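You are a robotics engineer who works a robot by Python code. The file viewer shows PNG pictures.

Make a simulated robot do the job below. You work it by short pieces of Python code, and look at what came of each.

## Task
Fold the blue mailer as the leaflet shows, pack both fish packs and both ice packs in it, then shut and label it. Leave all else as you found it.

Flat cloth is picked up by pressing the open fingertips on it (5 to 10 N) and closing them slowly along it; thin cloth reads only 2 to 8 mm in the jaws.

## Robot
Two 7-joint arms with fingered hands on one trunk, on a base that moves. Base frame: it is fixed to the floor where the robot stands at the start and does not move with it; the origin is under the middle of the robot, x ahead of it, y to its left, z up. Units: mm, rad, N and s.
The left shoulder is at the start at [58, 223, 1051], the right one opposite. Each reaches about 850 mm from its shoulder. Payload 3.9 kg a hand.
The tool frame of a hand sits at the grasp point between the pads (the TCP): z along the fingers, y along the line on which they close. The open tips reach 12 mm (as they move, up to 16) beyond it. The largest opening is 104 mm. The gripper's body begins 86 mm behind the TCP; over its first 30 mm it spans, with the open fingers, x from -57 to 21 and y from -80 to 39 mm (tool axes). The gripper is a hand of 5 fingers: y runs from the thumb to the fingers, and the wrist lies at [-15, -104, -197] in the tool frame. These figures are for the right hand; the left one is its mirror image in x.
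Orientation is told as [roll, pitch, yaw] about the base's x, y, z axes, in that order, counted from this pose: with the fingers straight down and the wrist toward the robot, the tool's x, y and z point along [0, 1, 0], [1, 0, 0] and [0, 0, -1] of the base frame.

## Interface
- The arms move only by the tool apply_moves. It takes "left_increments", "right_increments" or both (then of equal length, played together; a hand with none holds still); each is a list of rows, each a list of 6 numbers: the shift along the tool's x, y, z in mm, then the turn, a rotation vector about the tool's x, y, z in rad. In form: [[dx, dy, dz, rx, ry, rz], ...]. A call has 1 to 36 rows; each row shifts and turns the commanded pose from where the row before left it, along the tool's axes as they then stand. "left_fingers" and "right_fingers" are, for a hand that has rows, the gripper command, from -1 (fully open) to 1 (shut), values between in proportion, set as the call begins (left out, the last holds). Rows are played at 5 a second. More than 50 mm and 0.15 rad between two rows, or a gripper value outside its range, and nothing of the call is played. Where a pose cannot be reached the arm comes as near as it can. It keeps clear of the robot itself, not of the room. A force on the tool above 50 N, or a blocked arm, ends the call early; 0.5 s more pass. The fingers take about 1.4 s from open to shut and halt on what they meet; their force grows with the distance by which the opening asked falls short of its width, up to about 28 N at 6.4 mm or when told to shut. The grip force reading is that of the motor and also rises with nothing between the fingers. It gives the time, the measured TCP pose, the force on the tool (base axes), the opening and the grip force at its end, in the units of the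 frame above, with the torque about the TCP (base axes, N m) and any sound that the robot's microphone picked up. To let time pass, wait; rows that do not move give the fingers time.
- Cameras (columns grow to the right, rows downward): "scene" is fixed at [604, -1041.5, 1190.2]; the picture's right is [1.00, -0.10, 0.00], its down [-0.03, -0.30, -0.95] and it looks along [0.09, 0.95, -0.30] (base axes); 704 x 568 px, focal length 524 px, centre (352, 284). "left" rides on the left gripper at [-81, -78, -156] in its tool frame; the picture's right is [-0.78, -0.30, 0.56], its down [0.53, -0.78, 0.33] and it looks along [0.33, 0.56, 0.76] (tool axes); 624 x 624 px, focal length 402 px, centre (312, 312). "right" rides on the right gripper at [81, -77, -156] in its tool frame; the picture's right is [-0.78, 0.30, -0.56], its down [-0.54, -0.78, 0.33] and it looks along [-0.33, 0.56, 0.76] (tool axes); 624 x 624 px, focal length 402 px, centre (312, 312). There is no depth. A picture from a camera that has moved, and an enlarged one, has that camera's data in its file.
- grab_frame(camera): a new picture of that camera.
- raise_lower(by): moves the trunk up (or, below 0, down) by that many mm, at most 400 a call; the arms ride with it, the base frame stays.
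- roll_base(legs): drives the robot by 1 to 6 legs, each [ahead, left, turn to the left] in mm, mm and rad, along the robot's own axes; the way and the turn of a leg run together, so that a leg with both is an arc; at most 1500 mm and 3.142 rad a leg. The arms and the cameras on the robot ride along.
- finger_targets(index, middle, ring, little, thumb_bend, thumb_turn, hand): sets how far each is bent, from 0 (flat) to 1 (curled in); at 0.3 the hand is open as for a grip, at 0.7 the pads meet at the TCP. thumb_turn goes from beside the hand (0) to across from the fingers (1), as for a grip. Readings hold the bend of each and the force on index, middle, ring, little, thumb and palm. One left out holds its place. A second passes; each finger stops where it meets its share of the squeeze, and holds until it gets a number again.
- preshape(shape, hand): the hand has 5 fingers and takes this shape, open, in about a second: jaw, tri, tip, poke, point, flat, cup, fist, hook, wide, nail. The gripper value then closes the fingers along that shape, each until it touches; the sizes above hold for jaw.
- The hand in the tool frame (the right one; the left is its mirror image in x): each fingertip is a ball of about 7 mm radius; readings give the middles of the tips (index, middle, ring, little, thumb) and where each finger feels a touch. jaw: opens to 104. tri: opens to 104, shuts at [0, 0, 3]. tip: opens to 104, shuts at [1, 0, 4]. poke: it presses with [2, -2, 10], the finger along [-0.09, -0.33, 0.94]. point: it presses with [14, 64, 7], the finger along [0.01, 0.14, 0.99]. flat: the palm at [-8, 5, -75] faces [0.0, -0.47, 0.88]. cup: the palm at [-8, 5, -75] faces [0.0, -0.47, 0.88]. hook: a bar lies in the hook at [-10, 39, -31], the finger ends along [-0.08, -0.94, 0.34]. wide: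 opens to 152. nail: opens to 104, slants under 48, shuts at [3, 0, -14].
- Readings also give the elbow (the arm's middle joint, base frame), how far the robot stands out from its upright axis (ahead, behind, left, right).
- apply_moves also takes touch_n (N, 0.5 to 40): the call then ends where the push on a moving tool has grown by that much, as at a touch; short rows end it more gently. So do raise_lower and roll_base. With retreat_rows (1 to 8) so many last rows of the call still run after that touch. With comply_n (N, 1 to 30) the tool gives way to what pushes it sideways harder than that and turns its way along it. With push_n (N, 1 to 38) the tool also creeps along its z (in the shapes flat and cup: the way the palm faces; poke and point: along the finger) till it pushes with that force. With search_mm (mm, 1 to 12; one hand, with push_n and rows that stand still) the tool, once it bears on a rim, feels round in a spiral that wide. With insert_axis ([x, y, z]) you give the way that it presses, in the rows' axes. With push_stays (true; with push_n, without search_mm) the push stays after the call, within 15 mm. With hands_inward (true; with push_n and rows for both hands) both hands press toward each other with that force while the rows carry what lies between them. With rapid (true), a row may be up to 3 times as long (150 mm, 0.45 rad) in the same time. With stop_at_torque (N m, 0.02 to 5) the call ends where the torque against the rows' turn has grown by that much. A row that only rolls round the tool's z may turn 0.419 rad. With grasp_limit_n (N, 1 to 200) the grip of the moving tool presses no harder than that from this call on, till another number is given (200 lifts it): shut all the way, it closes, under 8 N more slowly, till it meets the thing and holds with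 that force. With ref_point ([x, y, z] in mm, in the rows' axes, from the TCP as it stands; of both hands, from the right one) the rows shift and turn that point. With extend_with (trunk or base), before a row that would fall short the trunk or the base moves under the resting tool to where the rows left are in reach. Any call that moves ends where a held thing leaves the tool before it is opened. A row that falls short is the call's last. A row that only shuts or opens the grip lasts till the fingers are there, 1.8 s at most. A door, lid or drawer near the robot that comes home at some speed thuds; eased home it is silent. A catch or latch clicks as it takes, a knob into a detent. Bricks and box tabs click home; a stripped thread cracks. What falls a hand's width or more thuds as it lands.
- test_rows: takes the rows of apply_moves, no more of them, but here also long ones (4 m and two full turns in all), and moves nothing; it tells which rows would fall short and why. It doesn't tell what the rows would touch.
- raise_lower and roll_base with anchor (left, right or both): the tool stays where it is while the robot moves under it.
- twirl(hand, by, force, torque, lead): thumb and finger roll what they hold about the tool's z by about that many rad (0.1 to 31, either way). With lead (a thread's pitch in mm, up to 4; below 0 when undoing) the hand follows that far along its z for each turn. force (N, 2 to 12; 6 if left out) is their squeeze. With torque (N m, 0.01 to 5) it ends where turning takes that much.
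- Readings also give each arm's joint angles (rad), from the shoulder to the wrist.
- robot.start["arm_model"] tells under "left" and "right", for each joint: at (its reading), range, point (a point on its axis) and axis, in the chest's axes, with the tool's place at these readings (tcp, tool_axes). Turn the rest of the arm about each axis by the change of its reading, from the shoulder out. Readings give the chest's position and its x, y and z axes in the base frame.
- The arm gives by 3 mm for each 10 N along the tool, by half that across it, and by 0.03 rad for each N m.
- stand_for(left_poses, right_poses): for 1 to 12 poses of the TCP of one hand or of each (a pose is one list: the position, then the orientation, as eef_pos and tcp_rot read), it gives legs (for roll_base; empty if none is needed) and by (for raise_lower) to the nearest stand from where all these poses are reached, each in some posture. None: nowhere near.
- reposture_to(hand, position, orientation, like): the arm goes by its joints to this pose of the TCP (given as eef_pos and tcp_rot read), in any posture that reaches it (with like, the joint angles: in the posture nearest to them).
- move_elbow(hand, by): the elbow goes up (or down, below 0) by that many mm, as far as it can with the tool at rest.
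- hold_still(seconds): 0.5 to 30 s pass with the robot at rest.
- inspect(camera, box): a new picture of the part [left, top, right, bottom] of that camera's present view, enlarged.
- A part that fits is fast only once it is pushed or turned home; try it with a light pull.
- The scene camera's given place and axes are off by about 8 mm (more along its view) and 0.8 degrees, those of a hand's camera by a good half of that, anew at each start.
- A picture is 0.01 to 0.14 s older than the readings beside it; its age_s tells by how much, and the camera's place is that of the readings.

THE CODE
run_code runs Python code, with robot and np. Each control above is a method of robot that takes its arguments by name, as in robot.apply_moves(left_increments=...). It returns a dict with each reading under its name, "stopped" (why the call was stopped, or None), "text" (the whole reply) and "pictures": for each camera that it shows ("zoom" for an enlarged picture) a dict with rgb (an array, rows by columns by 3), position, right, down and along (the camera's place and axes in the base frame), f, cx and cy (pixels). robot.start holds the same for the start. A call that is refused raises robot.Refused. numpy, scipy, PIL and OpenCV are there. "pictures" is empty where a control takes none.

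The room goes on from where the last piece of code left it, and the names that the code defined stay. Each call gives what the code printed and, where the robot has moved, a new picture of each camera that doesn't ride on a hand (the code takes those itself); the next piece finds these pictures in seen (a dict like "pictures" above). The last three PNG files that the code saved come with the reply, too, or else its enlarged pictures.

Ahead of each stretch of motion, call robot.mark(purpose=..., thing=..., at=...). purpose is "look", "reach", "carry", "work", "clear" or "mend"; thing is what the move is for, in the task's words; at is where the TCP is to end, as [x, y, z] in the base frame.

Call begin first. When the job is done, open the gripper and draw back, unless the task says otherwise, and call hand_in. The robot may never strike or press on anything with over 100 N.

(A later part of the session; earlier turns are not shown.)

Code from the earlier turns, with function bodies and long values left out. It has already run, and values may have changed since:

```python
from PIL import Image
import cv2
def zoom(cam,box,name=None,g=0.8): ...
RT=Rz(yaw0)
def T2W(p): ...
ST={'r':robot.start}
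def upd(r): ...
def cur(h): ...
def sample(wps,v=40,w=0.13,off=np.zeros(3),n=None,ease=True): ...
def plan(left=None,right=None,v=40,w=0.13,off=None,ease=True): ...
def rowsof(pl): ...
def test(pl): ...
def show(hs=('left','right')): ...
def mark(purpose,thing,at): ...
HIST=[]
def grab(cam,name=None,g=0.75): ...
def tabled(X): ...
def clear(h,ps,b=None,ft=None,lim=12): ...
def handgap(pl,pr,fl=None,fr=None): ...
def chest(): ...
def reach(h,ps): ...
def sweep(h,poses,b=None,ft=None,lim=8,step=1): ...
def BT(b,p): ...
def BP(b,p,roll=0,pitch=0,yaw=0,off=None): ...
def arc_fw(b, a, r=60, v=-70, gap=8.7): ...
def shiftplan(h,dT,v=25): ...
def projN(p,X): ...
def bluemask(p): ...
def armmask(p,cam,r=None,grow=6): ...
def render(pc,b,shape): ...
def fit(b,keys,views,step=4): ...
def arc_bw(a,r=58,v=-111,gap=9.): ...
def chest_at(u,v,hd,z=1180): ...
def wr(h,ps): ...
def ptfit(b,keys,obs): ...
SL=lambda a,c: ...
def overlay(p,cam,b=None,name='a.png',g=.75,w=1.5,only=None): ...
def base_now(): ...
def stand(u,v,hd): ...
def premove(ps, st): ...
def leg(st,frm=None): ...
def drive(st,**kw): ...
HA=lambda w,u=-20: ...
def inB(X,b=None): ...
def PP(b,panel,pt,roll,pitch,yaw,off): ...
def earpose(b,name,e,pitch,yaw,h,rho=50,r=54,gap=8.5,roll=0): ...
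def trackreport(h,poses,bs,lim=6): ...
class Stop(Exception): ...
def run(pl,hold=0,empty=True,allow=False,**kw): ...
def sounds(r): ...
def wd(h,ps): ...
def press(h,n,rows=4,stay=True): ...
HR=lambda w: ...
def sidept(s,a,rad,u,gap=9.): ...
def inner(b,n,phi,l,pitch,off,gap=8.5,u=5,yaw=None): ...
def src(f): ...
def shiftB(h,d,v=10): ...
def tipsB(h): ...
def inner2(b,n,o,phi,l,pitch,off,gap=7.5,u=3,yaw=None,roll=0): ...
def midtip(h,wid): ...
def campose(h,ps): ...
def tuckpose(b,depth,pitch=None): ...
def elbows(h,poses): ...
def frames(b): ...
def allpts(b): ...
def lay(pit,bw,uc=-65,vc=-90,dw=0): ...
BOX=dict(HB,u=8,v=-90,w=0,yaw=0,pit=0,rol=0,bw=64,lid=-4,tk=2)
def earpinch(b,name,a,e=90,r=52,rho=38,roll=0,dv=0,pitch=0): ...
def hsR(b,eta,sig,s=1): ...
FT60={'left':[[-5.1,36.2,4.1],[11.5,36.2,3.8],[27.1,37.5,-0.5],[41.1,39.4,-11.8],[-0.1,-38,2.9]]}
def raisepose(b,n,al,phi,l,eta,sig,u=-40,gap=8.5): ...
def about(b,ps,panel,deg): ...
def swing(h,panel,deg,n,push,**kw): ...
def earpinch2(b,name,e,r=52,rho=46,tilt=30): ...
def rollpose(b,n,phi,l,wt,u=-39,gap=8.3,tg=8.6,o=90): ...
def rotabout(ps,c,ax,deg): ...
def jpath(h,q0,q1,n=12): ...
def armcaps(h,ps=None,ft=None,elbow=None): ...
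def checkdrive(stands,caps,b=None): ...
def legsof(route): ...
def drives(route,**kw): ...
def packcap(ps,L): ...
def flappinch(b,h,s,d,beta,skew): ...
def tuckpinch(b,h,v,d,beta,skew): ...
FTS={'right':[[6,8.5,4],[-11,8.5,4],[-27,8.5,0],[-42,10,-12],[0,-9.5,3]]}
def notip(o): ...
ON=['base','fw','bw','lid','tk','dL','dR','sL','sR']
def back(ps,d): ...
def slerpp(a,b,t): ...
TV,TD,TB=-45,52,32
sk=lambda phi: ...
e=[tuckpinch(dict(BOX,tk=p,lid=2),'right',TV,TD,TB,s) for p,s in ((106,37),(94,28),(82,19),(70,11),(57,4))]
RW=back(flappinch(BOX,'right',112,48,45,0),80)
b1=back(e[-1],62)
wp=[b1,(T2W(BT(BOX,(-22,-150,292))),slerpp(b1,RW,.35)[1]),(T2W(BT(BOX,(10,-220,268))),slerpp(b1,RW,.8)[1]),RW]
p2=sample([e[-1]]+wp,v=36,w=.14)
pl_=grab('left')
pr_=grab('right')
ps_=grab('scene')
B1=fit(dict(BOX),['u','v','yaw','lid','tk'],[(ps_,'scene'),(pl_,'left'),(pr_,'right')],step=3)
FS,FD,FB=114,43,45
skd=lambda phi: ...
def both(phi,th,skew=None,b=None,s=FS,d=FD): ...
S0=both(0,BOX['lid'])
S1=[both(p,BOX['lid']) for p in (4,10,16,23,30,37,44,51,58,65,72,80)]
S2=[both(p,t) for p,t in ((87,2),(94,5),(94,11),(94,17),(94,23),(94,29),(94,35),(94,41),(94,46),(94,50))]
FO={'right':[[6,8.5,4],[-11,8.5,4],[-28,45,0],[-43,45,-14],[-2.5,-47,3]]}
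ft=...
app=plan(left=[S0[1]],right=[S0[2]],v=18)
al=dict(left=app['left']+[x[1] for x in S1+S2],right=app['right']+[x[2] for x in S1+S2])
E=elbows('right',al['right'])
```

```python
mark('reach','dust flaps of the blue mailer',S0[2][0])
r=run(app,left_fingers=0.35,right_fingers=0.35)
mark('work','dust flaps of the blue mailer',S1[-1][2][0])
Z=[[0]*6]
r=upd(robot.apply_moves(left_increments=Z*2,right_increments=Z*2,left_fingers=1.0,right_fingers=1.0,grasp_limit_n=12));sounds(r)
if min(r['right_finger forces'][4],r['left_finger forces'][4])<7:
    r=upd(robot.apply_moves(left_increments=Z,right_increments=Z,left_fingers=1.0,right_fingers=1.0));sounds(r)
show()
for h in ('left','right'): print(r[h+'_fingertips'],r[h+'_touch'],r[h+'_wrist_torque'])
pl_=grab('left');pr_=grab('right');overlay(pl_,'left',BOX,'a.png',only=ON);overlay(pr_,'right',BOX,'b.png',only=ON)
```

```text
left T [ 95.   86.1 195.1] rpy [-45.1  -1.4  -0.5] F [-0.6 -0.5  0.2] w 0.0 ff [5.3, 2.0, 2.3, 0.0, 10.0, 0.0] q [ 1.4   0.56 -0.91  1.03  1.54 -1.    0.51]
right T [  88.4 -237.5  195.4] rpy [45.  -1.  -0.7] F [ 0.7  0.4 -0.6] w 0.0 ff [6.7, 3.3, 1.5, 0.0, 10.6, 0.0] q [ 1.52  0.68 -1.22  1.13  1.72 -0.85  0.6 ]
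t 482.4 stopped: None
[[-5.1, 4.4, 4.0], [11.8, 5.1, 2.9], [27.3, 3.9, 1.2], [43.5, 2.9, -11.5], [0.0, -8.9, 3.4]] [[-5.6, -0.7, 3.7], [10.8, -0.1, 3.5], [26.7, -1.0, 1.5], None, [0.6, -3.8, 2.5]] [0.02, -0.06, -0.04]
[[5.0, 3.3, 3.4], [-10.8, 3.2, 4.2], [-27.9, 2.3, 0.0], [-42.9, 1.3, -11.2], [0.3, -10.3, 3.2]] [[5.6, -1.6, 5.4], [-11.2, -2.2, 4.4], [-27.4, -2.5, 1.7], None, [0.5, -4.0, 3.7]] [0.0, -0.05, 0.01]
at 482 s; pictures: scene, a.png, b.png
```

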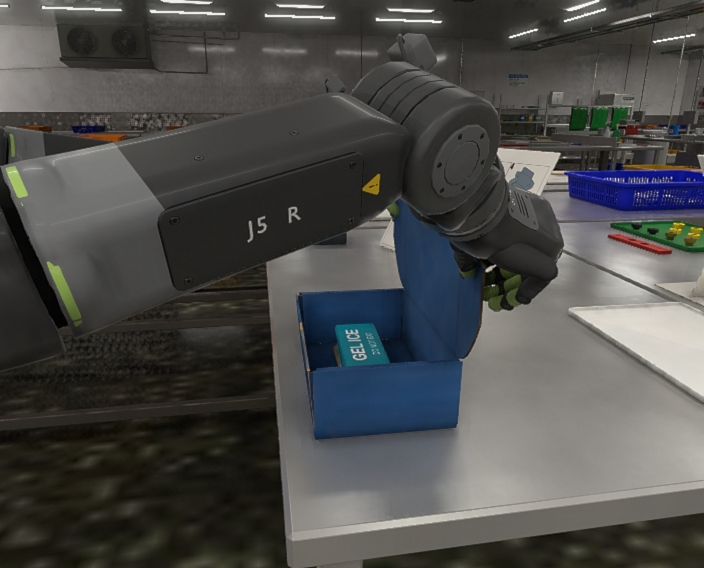

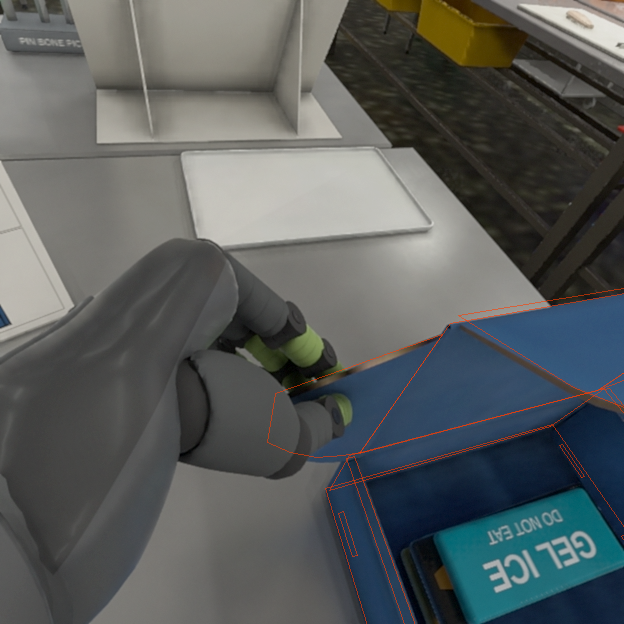

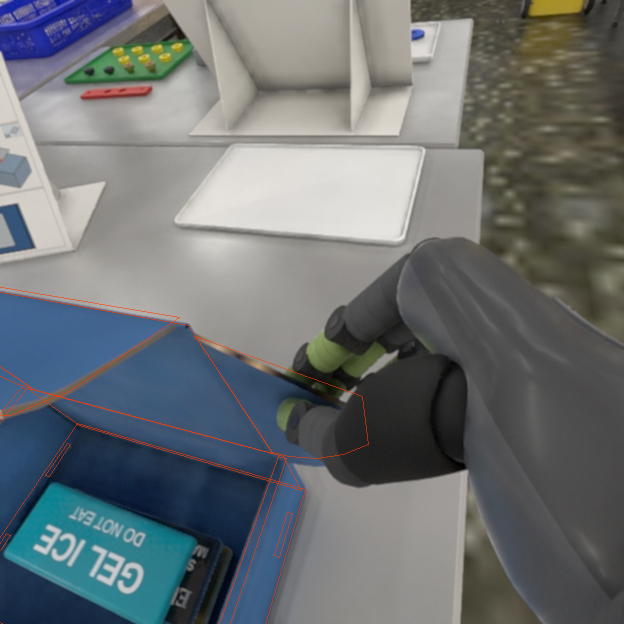

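```python
r=run(dict(left=[x[1] for x in S1[:7]],right=[x[2] for x in S1[:7]]),empty=False,allow=True)
show()
for h in ('left','right'): print(r[h+'_fingertips'],r[h+'_wrist_torque'])
pl_=grab('left');pr_=grab('right');ps_=grab('scene')
B1=fit(S1[6][0],['u','v','yaw','lid','dL','dR'],[(ps_,'scene'),(pl_,'left'),(pr_,'right')],step=3)
overlay(pl_,'left',B1,'a.png',only=ON);overlay(pr_,'right',B1,'b.png',only=ON)
```

```text
left T [ 64.6  73.2 194.3] rpy [-45.9   0.   41.9] F [0.  3.2 1.1] w 0.0 ff [5.6, 2.5, 4.2, 0.0, 11.0, 0.0] q [ 1.37  0.64 -1.06  1.64  0.63 -1.26  1.9 ]
right T [  60.3 -228.3  195. ] rpy [ 45.8  -0.2 -43.4] F [ 0.3 -2.7  0.6] w 0.0 ff [6.5, 3.9, 2.8, 0.0, 11.2, 0.1] q [ 1.61  0.73 -1.41  1.68  0.72 -1.17  2.13]
t 484.3 stopped: None
[[-5.1, 4.4, 4.0], [11.8, 5.1, 2.9], [27.3, 3.9, 1.2], [43.5, 2.9, -11.5], [0.6, -8.9, 4.0]] [0.09, -0.06, -0.06]
[[5.3, 2.8, 4.3], [-10.6, 4.4, 3.7], [-28.4, 2.6, 1.2], [-42.9, 1.3, -11.2], [0.3, -10.3, 3.2]] [-0.08, -0.01, 0.05]
fit {'u': 14.6, 'v': -75.9, 'yaw': -0.6, 'lid': 2.1, 'dL': 44.1, 'dR': 43.7} 31455
at 484 s; pictures: scene, a.png, b.png
```

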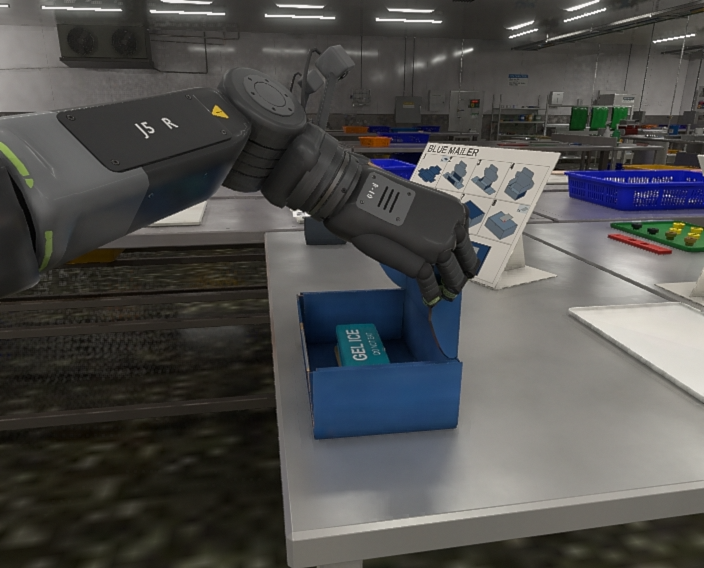

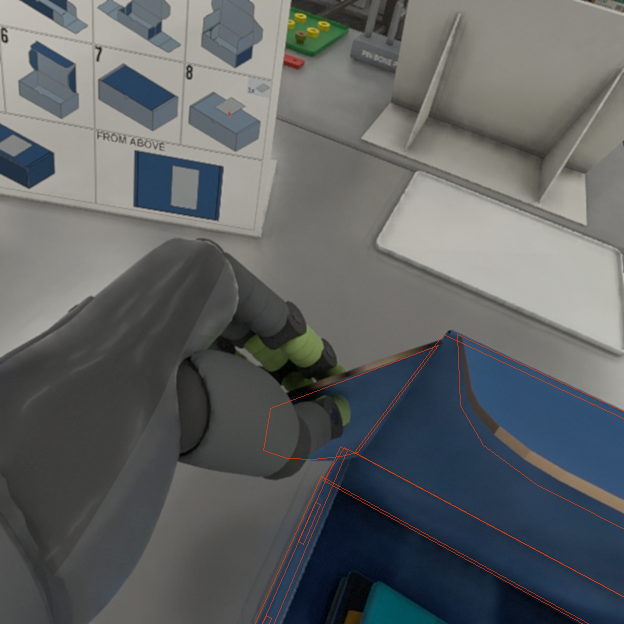

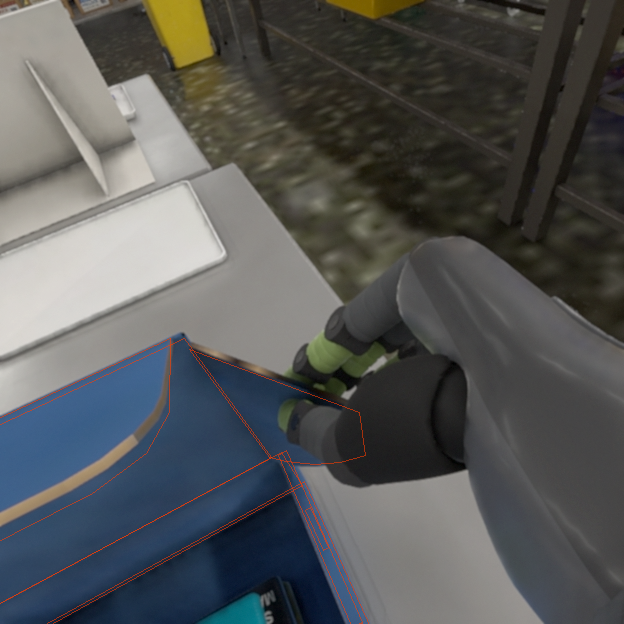

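```python
BOX.update(tk=58)
skd=lambda phi: np.interp(phi,[0,25,44,60,80,93],[0,-5,2,8,19,26])
S1=[both(p,1.5) for p in (51,58,65,72,79,86,92)]
S2=[both(p,t) for p,t in ((93,4),(93,9),(93,15),(93,21),(93,27),(93,33),(92.5,38),(92,42))]
for nm,S,ft in (('fold',S1,FTS),('swing',S2,FTS)):
    print(nm,min(handgap(l,r_,ft['left'],ft['right']) for b,l,r_ in S))
    sweep('right',[x[2] for x in S],[x[0] for x in S],ft=ft['right'],lim=12)
al=dict(left=[x[1] for x in S1+S2],right=[x[2] for x in S1+S2])
test(al)
for h in al:
  for e_ in elbows(h,al[h])[::2]: print(e_)
print(robot.start['arm_model']['right'].keys() if isinstance(robot.start['arm_model']['right'],dict) else robot.start['arm_model']['right'])
```

```text
fold (97.8, 'wrist', 'wrist')
 clearance right {'thumb2-dR': (-2.8, 6), 'thumb3-dR': (-1.6, 6), 'index3-dR': (-0.5, 6), 'middle3-dR': (-0.5, 6), 'ring3-dR': (0.8, 0), 'little3-dR': (7.3, 0), 'index2-dR': (7.6, 0)}
swing (94.6, 'wrist', 'wrist')
 clearance right {'thumb2-dR': (-3.0, 0), 'thumb3-dR': (-1.8, 0), 'index3-dR': (-0.5, 0), 'middle3-dR': (-0.5, 0), 'ring3-dR': (1.2, 0), 'little3-oR': (5.3, 7), 'little3-sR': (5.3, 7), 'little3-iR': (7.3, 7), 'little3-dR': (9.1, 0), 'little3-eFR': (9.6, 7), 'little2-oR': (10.3, 7), 'little2-sR': (10.3, 7), 'index2-dR': (11.2, 0)}
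TEST 15 every row is in reach
left fingertips at the last pose, as now bent (base frame): [[657.0, -295.0, 994.0], [655.0, -294.0, 978.0], [652.0, -294.0, 962.0], [638.0, -292.0, 947.0], [651.0, -307.0, 989.0]]
right fingertips at the last pose, as now bent (base frame): [[672.0, -525.0, 993.0], [672.0, -526.0, 977.0], [668.0, -526.0, 960.0], [654.0, -530.0, 946.0], [665.0, -514.0, 989.0]]
([-300.0, 317.0, 213.0], 0, [1.34, 0.59, -1.02, 1.66, 0.57, -1.37, 1.98])
([-289.0, 289.0, 200.0], 0, [1.31, 0.49, -0.95, 1.66, 0.48, -1.56, 2.12])
([-280.0, 260.0, 186.0], 0, [1.27, 0.39, -0.87, 1.63, 0.4, -1.7, 2.23])
([-277.0, 222.0, 163.0], 0, [1.2, 0.26, -0.75, 1.6, 0.24, -1.81, 2.29])
([-306.0, 187.0, 98.0], 0, [0.97, 0.14, -0.56, 1.75, -0.08, -1.76, 2.15])
([-369.0, 144.0, 29.0], 0, [0.68, 0.01, -0.42, 1.91, -0.4, -1.5, 2.02])
([-430.0, 138.0, -9.0], 0, [0.46, -0.01, -0.41, 1.97, -0.59, -1.18, 2.12])
([-475.0, 129.0, -27.0], 0, [0.31, -0.03, -0.38, 1.95, -0.78, -0.89, 2.24])
([-300.0, -486.0, 257.0], 0, [1.5, 0.68, -1.26, 1.7, 0.66, -1.31, 2.15])
([-286.0, -455.0, 224.0], 0, [1.38, 0.56, -1.07, 1.69, 0.55, -1.55, 2.23])
([-276.0, -422.0, 199.0], 0, [1.3, 0.45, -0.94, 1.66, 0.45, -1.7, 2.31])
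([-272.0, -381.0, 169.0], 0, [1.21, 0.31, -0.78, 1.63, 0.28, -1.83, 2.35])
([-302.0, -340.0, 98.0], 0, [0.97, 0.17, -0.56, 1.78, -0.08, -1.79, 2.17])
([-369.0, -289.0, 26.0], 0, [0.66, -0.0, -0.4, 1.93, -0.44, -1.52, 2.02])
([-430.0, -286.0, -11.0], 0, [0.44, -0.01, -0.41, 1.99, -0.63, -1.2, 2.13])
([-475.0, -279.0, -27.0], 0, [0.3, -0.04, -0.38, 1.97, -0.82, -0.92, 2.26])
dict_keys(['at', 'range', 'point', 'axis', 'slides', 'tcp', 'tool_axes', 'A', 'P', 'T'])
at 484 s; pictures: scene
```

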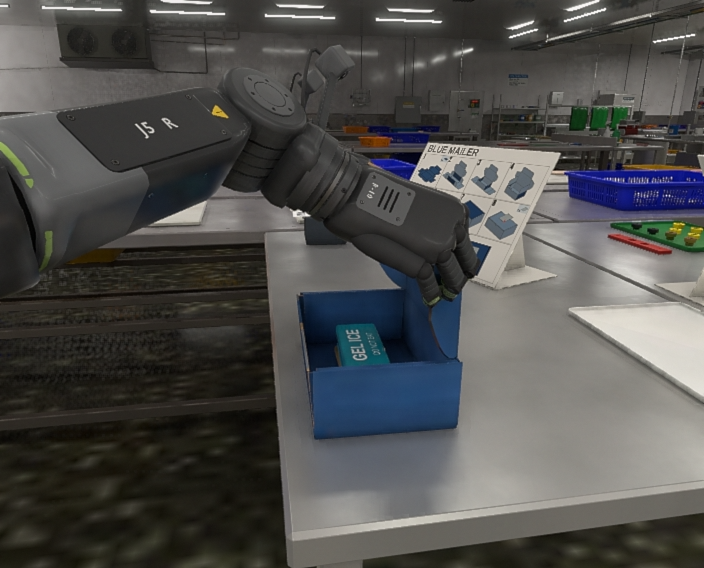

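```python
mark('work','dust flaps of the blue mailer',S1[-1][2][0])
r=run(dict(left=[x[1] for x in S1],right=[x[2] for x in S1]),empty=False,allow=True)
show()
for h in ('left','right'): print(r[h+'_fingertips'],r[h+'_wrist_torque'],tipsB(h))
pl_=grab('left');pr_=grab('right');ps_=grab('scene')
B1=fit(S1[-1][0],['u','v','yaw','lid','dL','dR'],[(ps_,'scene'),(pl_,'left'),(pr_,'right')],step=3)
overlay(pl_,'left',B1,'a.png',only=ON);overlay(pr_,'right',B1,'b.png',only=ON)
```

```text
left T [ 46.9  41.6 194.3] rpy [-48.7  16.7  72.8] F [-0.3  4.2  0.2] w 0.0 ff [8.6, 6.6, 3.9, 0.0, 14.9, 0.1] q [ 1.38  0.4  -1.03  1.61  0.5  -1.73  2.5 ]
right T [  45.1 -194.5  195.2] rpy [ 49.1  16.7 -74.4] F [-0.1 -6.2  4.3] w 0.0 ff [10.9, 9.5, 3.1, 0.1, 16.9, 0.0] q [ 1.59  0.49 -1.35  1.62  0.71 -1.64  2.73]
t 486.2 stopped: None
[[-6.1, 4.7, 4.0], [11.8, 5.1, 2.9], [28.2, 4.5, -0.6], [43.5, 2.9, -11.5], [-0.5, -10.8, 3.3]] [0.32, 0.03, 0.12] [[38.7, 120.6, 194.8], [25.6, 121.1, 182.5], [11.7, 121.6, 173.1], [-6.6, 124.2, 169.4], [30.1, 106.6, 195.7]]
[[7.6, 2.4, 4.3], [-10.6, 4.4, 3.7], [-28.3, 2.6, 0.1], [-42.9, 1.3, -11.2], [0.7, -11.5, 2.9]] [-0.43, 0.03, -0.15] [[39.9, -119.1, 197.3], [27.5, -120.7, 183.9], [12.4, -120.0, 173.9], [-5.7, -122.8, 170.8], [30.5, -106.7, 197.2]]
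fit {'u': 14.6, 'v': -73.9, 'yaw': -0.0, 'lid': 1.7, 'dL': 92.1, 'dR': 88.9} 44447
at 486 s; pictures: scene, a.png, b.png
```

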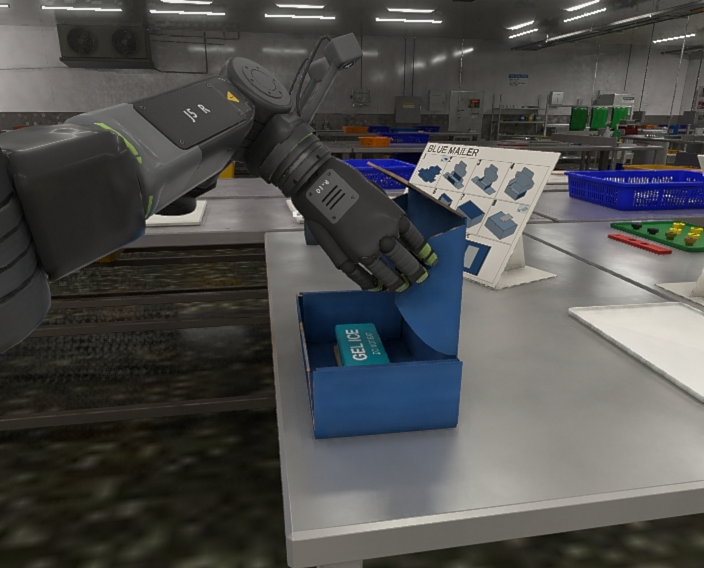

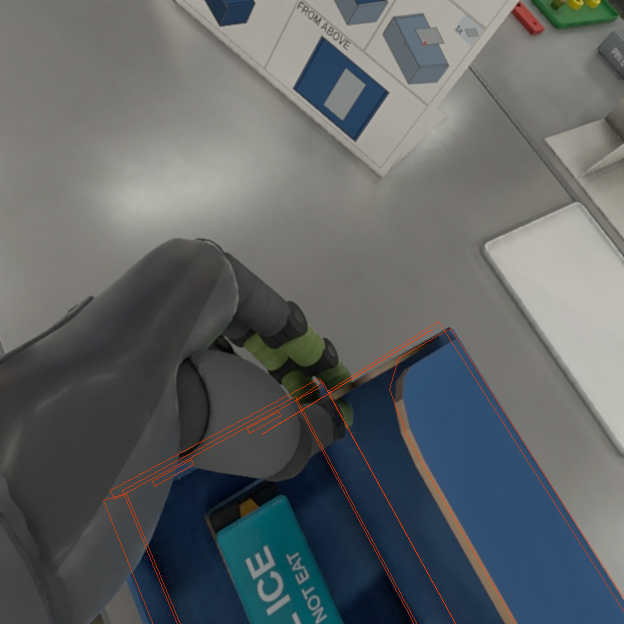

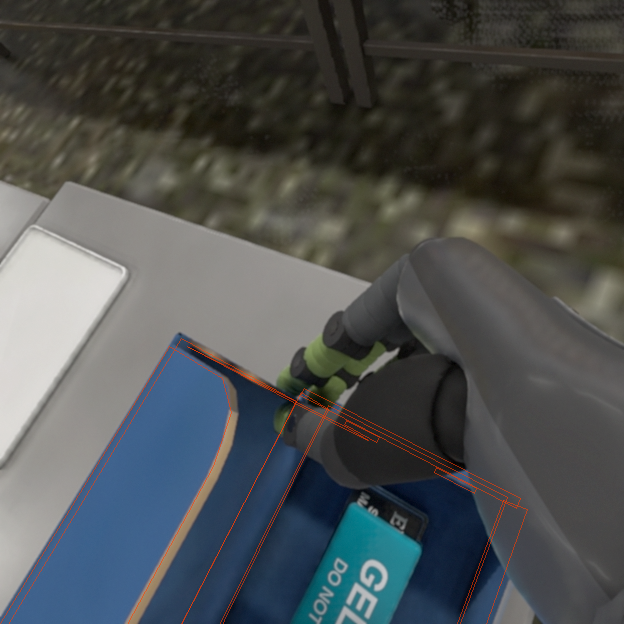

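```python
BOX.update(v=-75.3,yaw=-0.4)
S2=[both(p,t,skew=k) for p,t,k in ((95,3.5,28),(95.5,8,29),(95.5,13,29),(95.5,18,29),(95.5,23,29),(95.5,28,29),(95,33,29))]
al=dict(left=[x[1] for x in S2],right=[x[2] for x in S2]);test(al)
mark('work','lid of the blue mailer',S2[-1][2][0])
r=run(al,empty=False,allow=True)
show()
for h in ('left','right'): print(r[h+'_wrist_torque'],tipsB(h))
pl_=grab('left');pr_=grab('right');ps_=grab('scene')
B1=fit(S2[-1][0],['u','v','yaw','lid','dL','dR'],[(ps_,'scene'),(pl_,'left'),(pr_,'right')],step=3)
overlay(pl_,'left',B1,'a.png',only=ON);overlay(pr_,'right',B1,'b.png',only=ON);z=zoom('scene',(280,200,500,450),'z.png')
```

```text
TEST 7 every row is in reach
left fingertips at the last pose, as now bent (base frame): [[669.0, -297.0, 1010.0], [665.0, -297.0, 994.0], [659.0, -298.0, 978.0], [644.0, -297.0, 965.0], [662.0, -310.0, 1007.0]]
right fingertips at the last pose, as now bent (base frame): [[684.0, -521.0, 1009.0], [681.0, -520.0, 992.0], [673.0, -521.0, 976.0], [659.0, -524.0, 963.0], [675.0, -509.0, 1006.0]]
left T [ -4.   39.9 151.6] rpy [-80.9   8.6  66. ] F [-0.3  6.   0. ] w 0.6 ff [9.4, 8.6, 4.3, 0.0, 15.6, 0.0] q [ 0.89  0.5  -1.02  1.98 -0.3  -1.48  2.8 ]
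right T [  -5.7 -189.1  153.6] rpy [ 80.7   8.5 -66.3] F [-0.2 -6.5  3.3] w 0.0 ff [9.8, 10.3, 6.7, 0.1, 20.3, 0.0] q [ 1.06  0.57 -1.23  1.99 -0.22 -1.57  2.97]
t 488.1 stopped: None
[0.29, 0.09, 0.4] [[-11.7, 117.9, 156.7], [-16.6, 120.1, 138.8], [-24.5, 117.3, 123.5], [-38.0, 119.3, 110.5], [-20.9, 104.2, 152.9]]
[-0.41, 0.12, -0.53] [[-13.7, -114.8, 160.0], [-15.4, -116.5, 140.9], [-23.9, -115.4, 125.5], [-38.4, -116.9, 113.3], [-21.2, -100.6, 156.0]]
fit {'u': 20.2, 'v': -70.5, 'yaw': 0.5, 'lid': 33.6, 'dL': 87.8, 'dR': 91.3} 54914
at 488 s; pictures: scene, a.png, b.png, z.png
```

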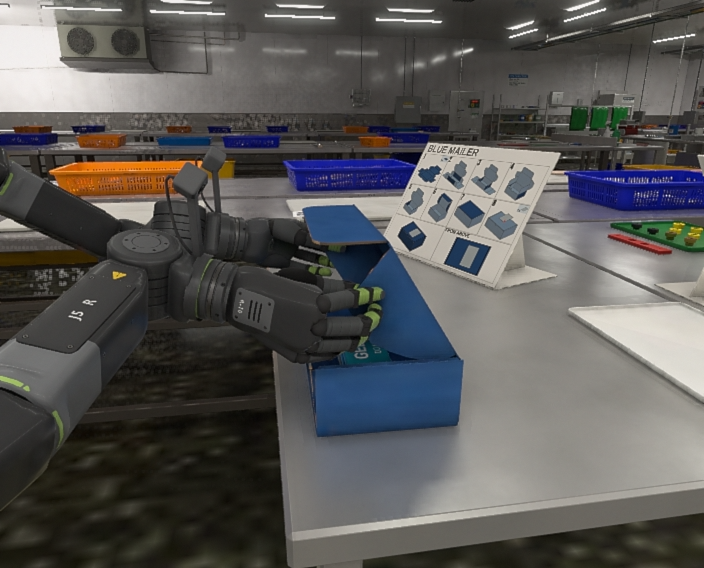

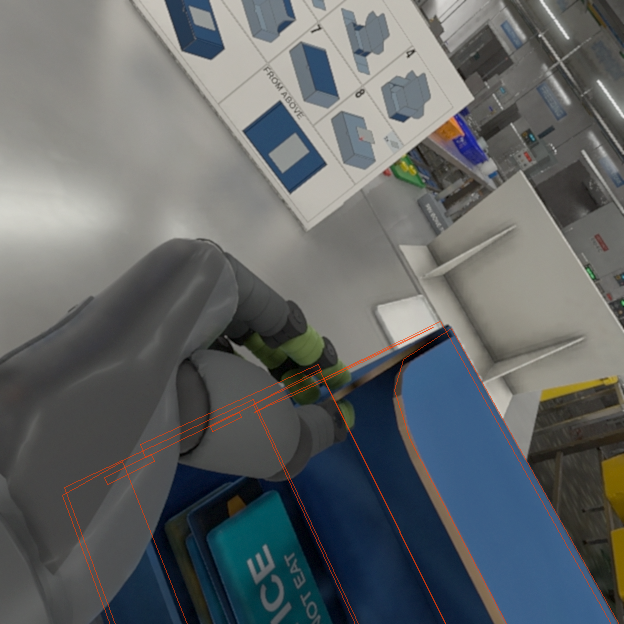

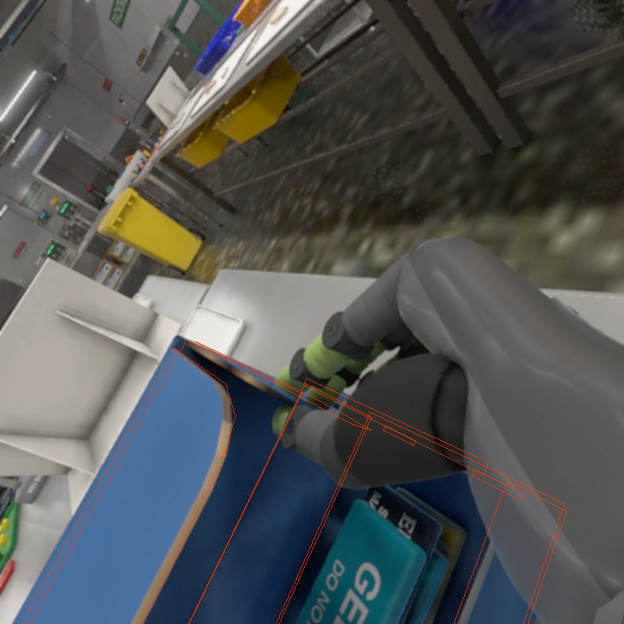

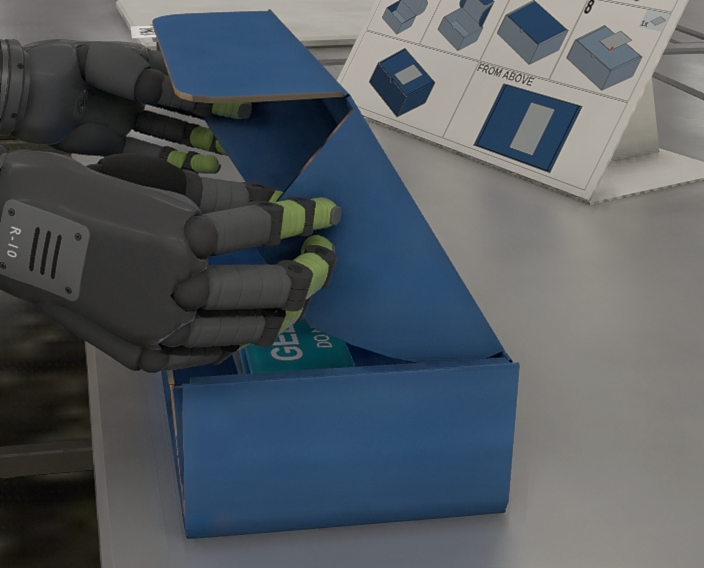

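```python
overlay(z,'scene',dict(S2[-1][0]),'z2.png',only=ON+['oR'])
ref=[p for c,t,p in HIST if c=='scene' and 480<t<483]
print([(c,round(t,1)) for c,t,p in HIST[-16:]])
a=[p for c,t,p in HIST if c=='scene' and 477<t<479][-1]['rgb'];b_=ps_['rgb']
I=np.concatenate([cv2.resize(x[340:450,290:480],None,fx=4,fy=4,interpolation=cv2.INTER_CUBIC) for x in (a,b_)],0);Image.fromarray(I).save('cmp.png')
zl=zoom('left',(60,300,420,620),'zl.png',g=0.6)
```

```text
[('right', 473.3), ('scene', 473.3), ('left', 477.7), ('right', 477.7), ('scene', 477.7), ('left', 482.4), ('right', 482.4), ('left', 484.3), ('right', 484.3), ('scene', 484.3), ('left', 486.2), ('right', 486.2), ('scene', 486.2), ('left', 488.1), ('right', 488.1), ('scene', 488.1)]
at 488 s; pictures: z2.png, cmp.png, zl.png
```

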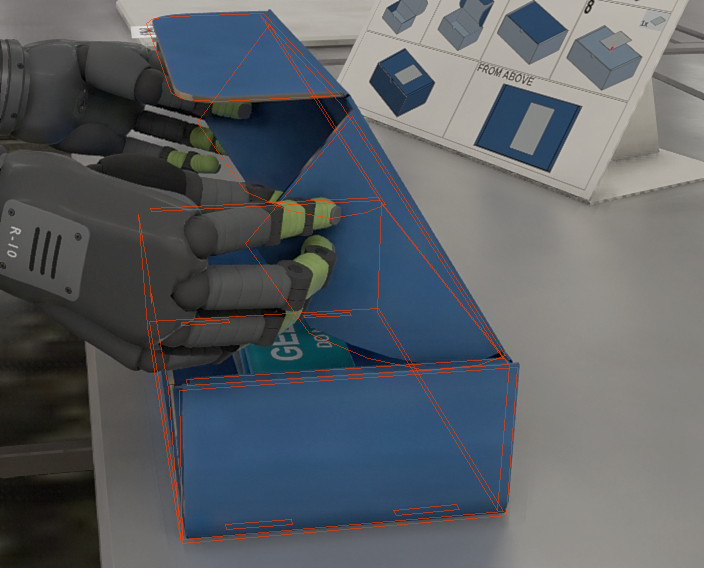

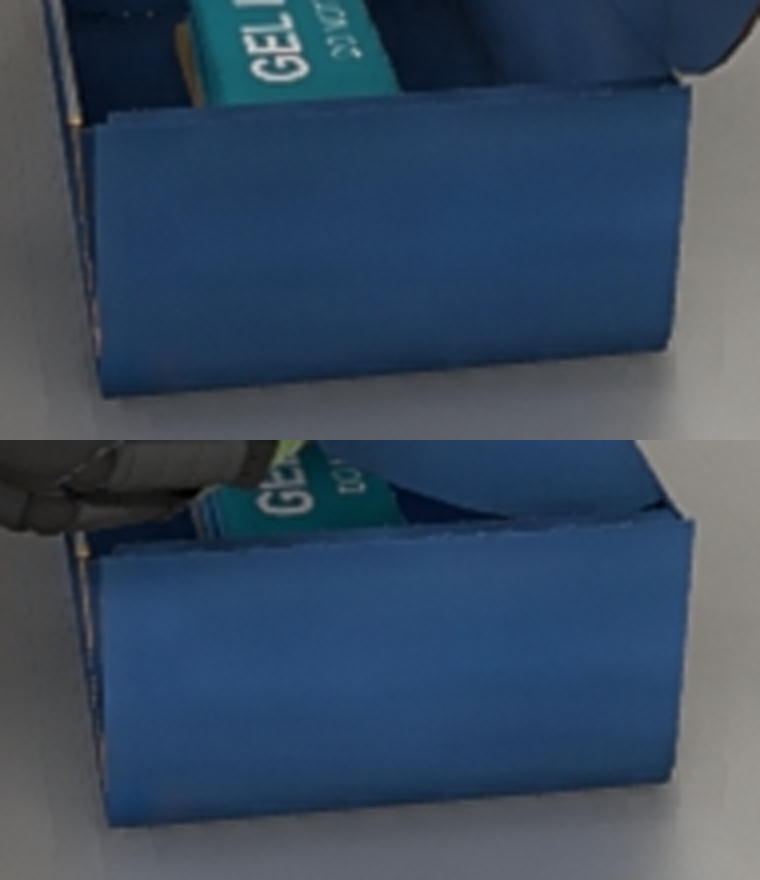

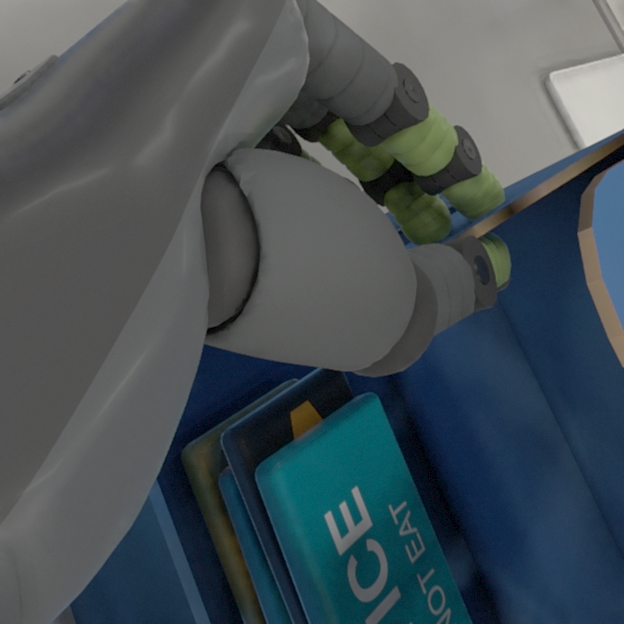

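```python
BOX.update(u=15.8,v=-73.8,yaw=-0.3)
S2=[both(p,t,skew=k) for p,t,k in ((94.5,36,29),(93.5,39,28),(92,42,27))]
al=dict(left=[x[1] for x in S2],right=[x[2] for x in S2]);test(al)
r=run(al,empty=False,allow=True)
show()
for h in ('left','right'): print(r[h+'_wrist_torque'],tipsB(h))
pl_=grab('left');pr_=grab('right');ps_=grab('scene')
BOX.update(lid=42,dL=90,dR=90)
overlay(pl_,'left',BOX,'a.png',only=ON);overlay(pr_,'right',BOX,'b.png',only=ON);z=zoom('scene',(280,200,500,450));overlay(z,'scene',BOX,'z2.png',only=ON+['oR'])
```

```text
TEST 3 every row is in reach
left fingertips at the last pose, as now bent (base frame): [[659.0, -294.0, 995.0], [657.0, -292.0, 978.0], [652.0, -295.0, 961.0], [640.0, -292.0, 947.0], [651.0, -309.0, 990.0]]
right fingertips at the last pose, as now bent (base frame): [[673.0, -522.0, 992.0], [675.0, -524.0, 974.0], [669.0, -524.0, 957.0], [656.0, -527.0, 943.0], [665.0, -508.0, 987.0]]
left T [-15.   41.8 133.6] rpy [-87.8   3.   64.4] F [-0.   6.4 -0.8] w 1.2 ff [8.8, 9.0, 2.0, 0.0, 13.4, 0.0] q [ 0.73  0.5  -1.    1.96 -0.58 -1.34  2.85]
right T [ -16.8 -188.7  135.9] rpy [ 88.4   2.9 -64.8] F [ 0.5 -6.7  4.4] w 0.0 ff [11.8, 7.9, 4.3, 0.1, 17.3, 0.1] q [ 0.91  0.57 -1.22  1.97 -0.52 -1.47  3.02]
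t 489.3 stopped: None
[0.12, 0.06, 0.43] [[-24.7, 119.0, 138.9], [-25.6, 119.5, 122.3], [-31.6, 118.9, 105.2], [-43.0, 121.7, 90.5], [-32.7, 104.2, 134.5]]
[-0.2, 0.06, -0.46] [[-25.5, -117.0, 142.8], [-25.3, -118.0, 124.2], [-32.1, -117.0, 108.1], [-43.6, -119.7, 93.3], [-33.6, -102.9, 138.4]]
at 489 s; pictures: scene, a.png, b.png, z2.png
```

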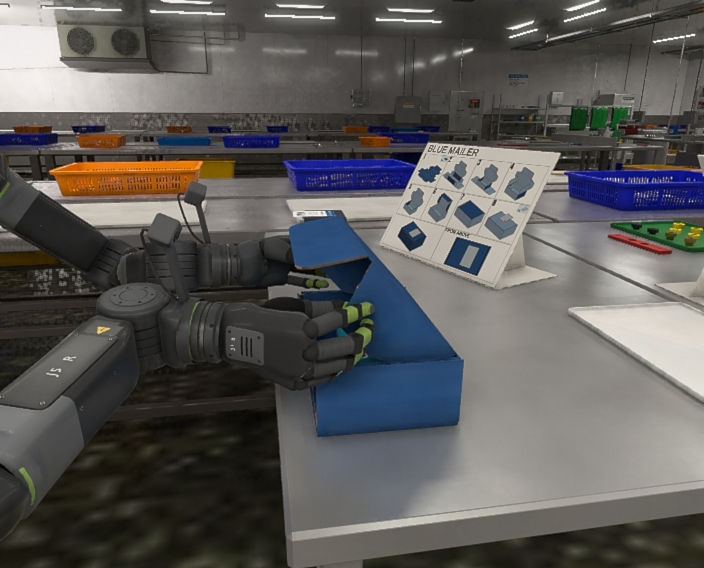

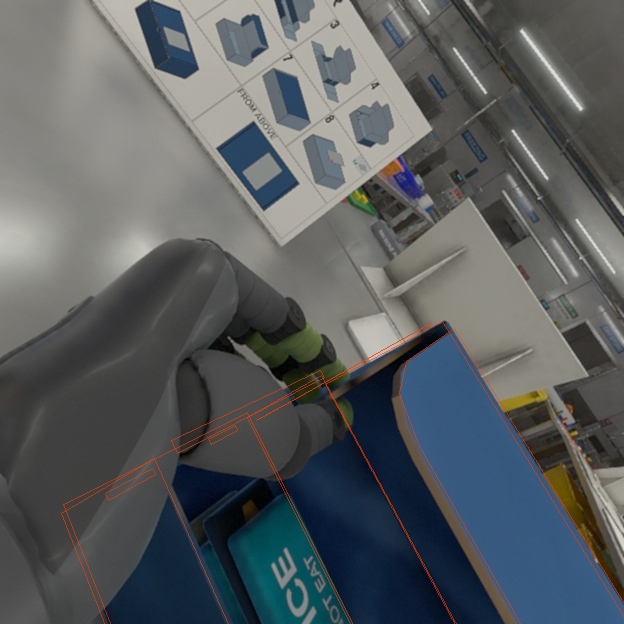

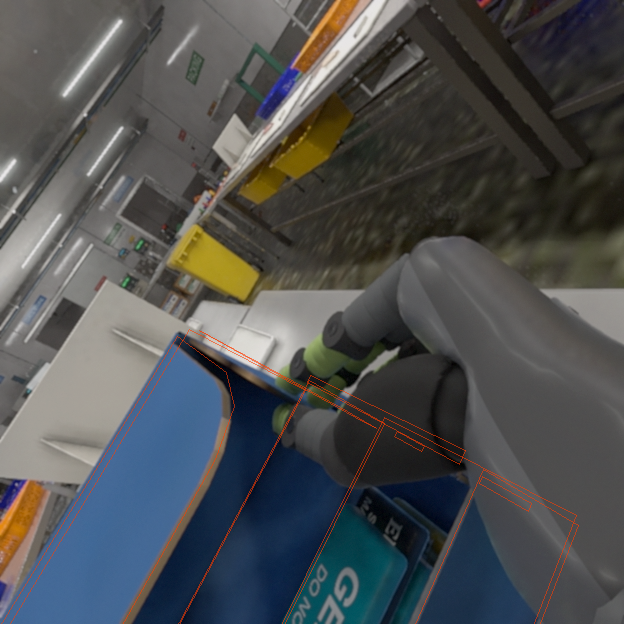

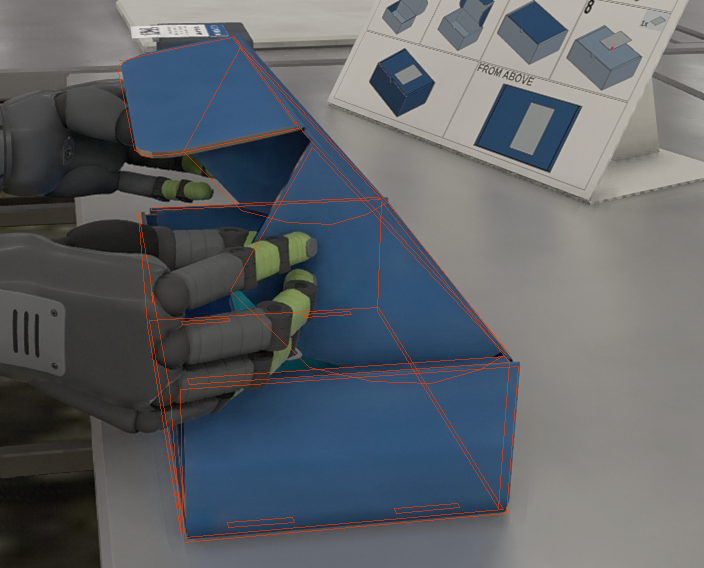

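```python
from scipy.optimize import brentq
def closepose(b,th,phi,dt=45,gap=0,Dj=62,v=-8):
    bb=dict(b,lid=th,tk=phi);Fm=frames(bb)
    T=(Fm['tk']@np.array([317+dt,v,-9.5,1]))[:3];Ff=lambda s:(Fm['lid']@np.array([161+s,v,-8.5-gap,1]))[:3]
    s=brentq(lambda s:np.linalg.norm(Ff(s)-T)-Dj,60,175);F=Ff(s)
    y=(F-T)/Dj;x=Fm['lid'][:3,1];z=np.cross(x,y)
    return bb,((T+F)/2-z*3.5,np.stack([x,y,z],1)),s
F47={'right':[[5.3,31,4],[-11,31,4],[-27.5,31.5,0],[-42,31,-12],[0,-31,3]]};F47['left']=[[-a,b,c] for a,b,c in F47['right']]
for th,phi,gap in ((42,58,4),(44,66,4),(50,82,4),(56,100,1),(60,108,0),(64,108,0),(70,106,0)):
    bb,ps,s=closepose(BOX,th,phi,gap=gap)
    print(th,phi,round(s),inB(ps[0]),round(np.rad2deg(np.arcsin((RT.T@ps[1])[0,2]))),wd('right',ps),handgap(cur('left'),ps,None,F47['right']),{k:v for k,v in clear('right',ps,bb,F47['right'],lim=9).items()})
C0=closepose(BOX,42,58,gap=4)[1];PC=(C0[0]+[0,0,14],C0[1])
P,R=cur('right');A1=back((P,R),50);print(inB(A1[0]))
wp=[A1,(T2W(BT(BOX,(-92,-172,165))),slerpp(A1,PC,.18)[1]),(T2W(BT(BOX,(-80,-172,225))),slerpp(A1,PC,.5)[1]),(T2W(BT(BOX,(-55,-90,245))),slerpp(A1,PC,.82)[1]),(T2W(BT(BOX,(-44,-22,228))),slerpp(A1,PC,.98)[1]),PC]
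pt=plan(right=wp,v=30,w=.14);sweep('right',pt['right'],ft=F47['right'],lim=14);print(min(handgap(cur('left'),b,None,F47['right']) for b in pt['right']));test(pt)
for e_ in elbows('right',pt['right'])[::3]: print(e_)
```

```text
42 58 146 [-39.3  -8.  199.9] -1 500 (110.5, 'thumb3', 'index3') {'thumb3-tk': 0.6, 'index3-lid': 3.8, 'middle3-lid': 3.8, 'ring3-lid': 6.7, 'middle3-tk': 7.5, 'index3-tk': 7.6, 'ring3-tk': 8.7}
44 66 146 [-43.6  -8.  192.5] 7 468 (91.2, 'cam', 'cam') {'thumb3-tk': 0.6, 'middle3-lid': 3.8, 'index3-lid': 3.9, 'ring3-lid': 6.5, 'index3-tk': 7.6, 'middle3-tk': 7.6, 'ring3-tk': 8.3}
50 82 145 [-52.4  -8.  172.3] 24 411 (24.1, 'cam', 'cam') {'thumb3-tk': 0.6, 'index3-lid': 3.8, 'middle3-lid': 3.8, 'ring3-lid': 6.0, 'ring3-tk': 8.4, 'middle3-tk': 8.6, 'index3-tk': 8.7}
56 100 130 [-51.   -8.  147.6] 29 402 (-5.9, 'cam', 'cam') {'thumb3-tk': 0.5, 'middle3-lid': 0.9, 'index3-lid': 1.0, 'ring3-lid': 3.0, 'little3-lid': 8.1}
60 108 121 [-49.   -8.  134.2] 31 402 (-11.5, 'cam', 'cam') {'middle3-lid': -0.2, 'index3-lid': -0.1, 'thumb3-tk': 0.4, 'ring3-lid': 2.1, 'little3-lid': 7.7}
64 108 121 [-52.5  -8.  125.1] 35 395 (-7.6, 'cam', 'cam') {'middle3-lid': -0.2, 'index3-lid': -0.1, 'thumb3-tk': 0.4, 'ring3-lid': 2.1, 'little3-lid': 7.7}
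70 106 123 [-58.2  -8.  111.5] 41 390 (-15.7, 'wrist', 'cam') {'index3-lid': -0.0, 'middle3-lid': -0.0, 'thumb3-tk': 0.4, 'thumb3-fw': 2.0, 'ring3-lid': 2.3, 'little3-lid': 7.6}
[ -77.  -136.7  137.3]
 clearance right {'index3-lid': (13.0, 16), 'middle3-tk': (13.0, 16), 'index3-tk': (13.1, 16), 'middle3-lid': (13.1, 16)}
(112.0, 'wrist', 'wrist')
TEST 17 every row is in reach
right fingertips at the last pose, as now bent (base frame): [[655.0, -408.0, 1060.0], [658.0, -426.0, 1059.0], [657.0, -443.0, 1064.0], [656.0, -458.0, 1076.0], [639.0, -415.0, 1060.0]]
([-443.0, -375.0, -6.0], 0, [0.42, 0.27, -0.63, 2.02, -0.73, -1.14, 2.54])
([-498.0, -353.0, -28.0], 0, [0.22, 0.18, -0.26, 2.3, -0.35, -1.08, 1.84])
([-407.0, -415.0, 26.0], 0, [0.55, 0.38, -0.24, 2.32, 0.12, -1.47, 1.5])
([-345.0, -506.0, 166.0], 0, [1.07, 0.73, -0.6, 2.15, 0.61, -1.57, 1.52])
([-295.0, -478.0, 311.0], 0, [1.7, 0.64, -1.24, 1.84, 0.99, -1.49, 1.44])
([-263.0, -378.0, 376.0], 0, [1.92, 0.31, -1.55, 1.47, 1.23, -1.45, 1.21])
at 489 s; pictures: scene
```

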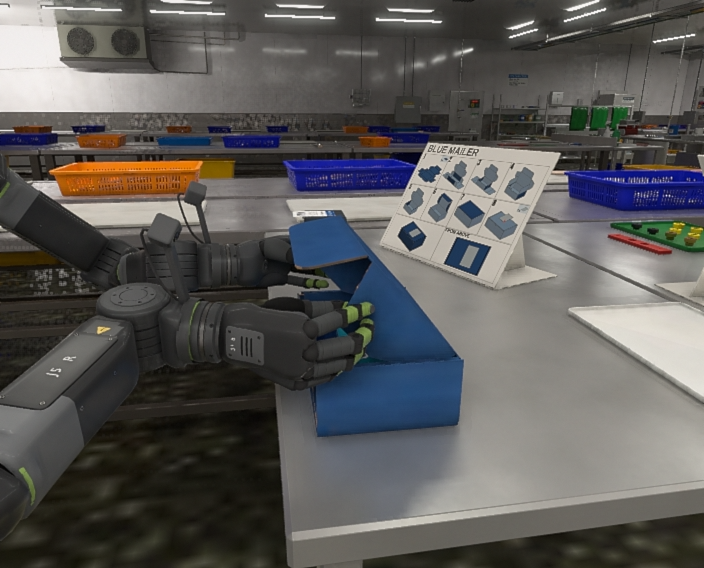

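```python
mark('reach','tuck flap and lid of the blue mailer',C0[0])
r=upd(robot.apply_moves(right_increments=Z,right_fingers=0.1));sounds(r);show()
print(r['right_fingertips'])
sweep('right',pt['right'][:5],lim=14)
r=run(pt);show()
pl_=grab('left');pr_=grab('right');ps_=grab('scene')
B1=fit(dict(BOX),['u','v','yaw','lid','tk'],[(ps_,'scene'),(pl_,'left'),(pr_,'right')],step=3)
overlay(pl_,'left',B1,'a.png',only=ON);overlay(pr_,'right',B1,'b.png',only=ON);z=zoom('scene',(280,200,500,450));overlay(z,'scene',B1,'z2.png',only=ON+['oR'])
```

```text
left T [-14.9  38.5 137.1] rpy [-87.7   2.8  63.6] F [-1.7  0.1  2.7] w 0.1 ff [4.7, 4.7, 3.0, 0.0, 12.0, 0.1] q [ 0.74  0.5  -1.    1.96 -0.57 -1.32  2.85]
right T [ -15.4 -186.8  133. ] rpy [ 88.2   3.2 -63.6] F [-0.5  0.5  0.1] w 47.1 ff [0.0, 0.0, 0.0, 0.0, 0.0, 0.1] q [ 0.91  0.57 -1.23  1.97 -0.52 -1.45  3.02]
t 490.9 stopped: None
[[5.9, 31.3, 3.7], [-11.1, 31.0, 4.2], [-27.2, 30.8, 0.4], [-43.1, 33.1, -11.5], [-0.2, -31.8, 3.5]]
 clearance right {}
left T [-14.7  38.5 137.1] rpy [-87.8   2.9  63.5] F [ 0.5 -0.9  2.4] w 0.1 ff [4.8, 4.3, 1.8, 0.0, 11.5, 0.1] q [ 0.74  0.5  -1.    1.97 -0.57 -1.32  2.85]
right T [-23.9 -81.2 213.2] rpy [-0.4  0.7 -0.5] F [-0.2 -0.1  0.2] w 47.0 ff [0.0, 0.1, 0.0, 0.1, 0.0, 0.0] q [ 1.68  0.22 -1.23  1.43  0.96 -1.67  1.08]
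t 494.7 stopped: None
fit {'u': 5.8, 'v': -85.5, 'yaw': -4.2, 'lid': 41.8, 'tk': 68.0} 32327
at 495 s; pictures: scene, a.png, b.png, z2.png
```

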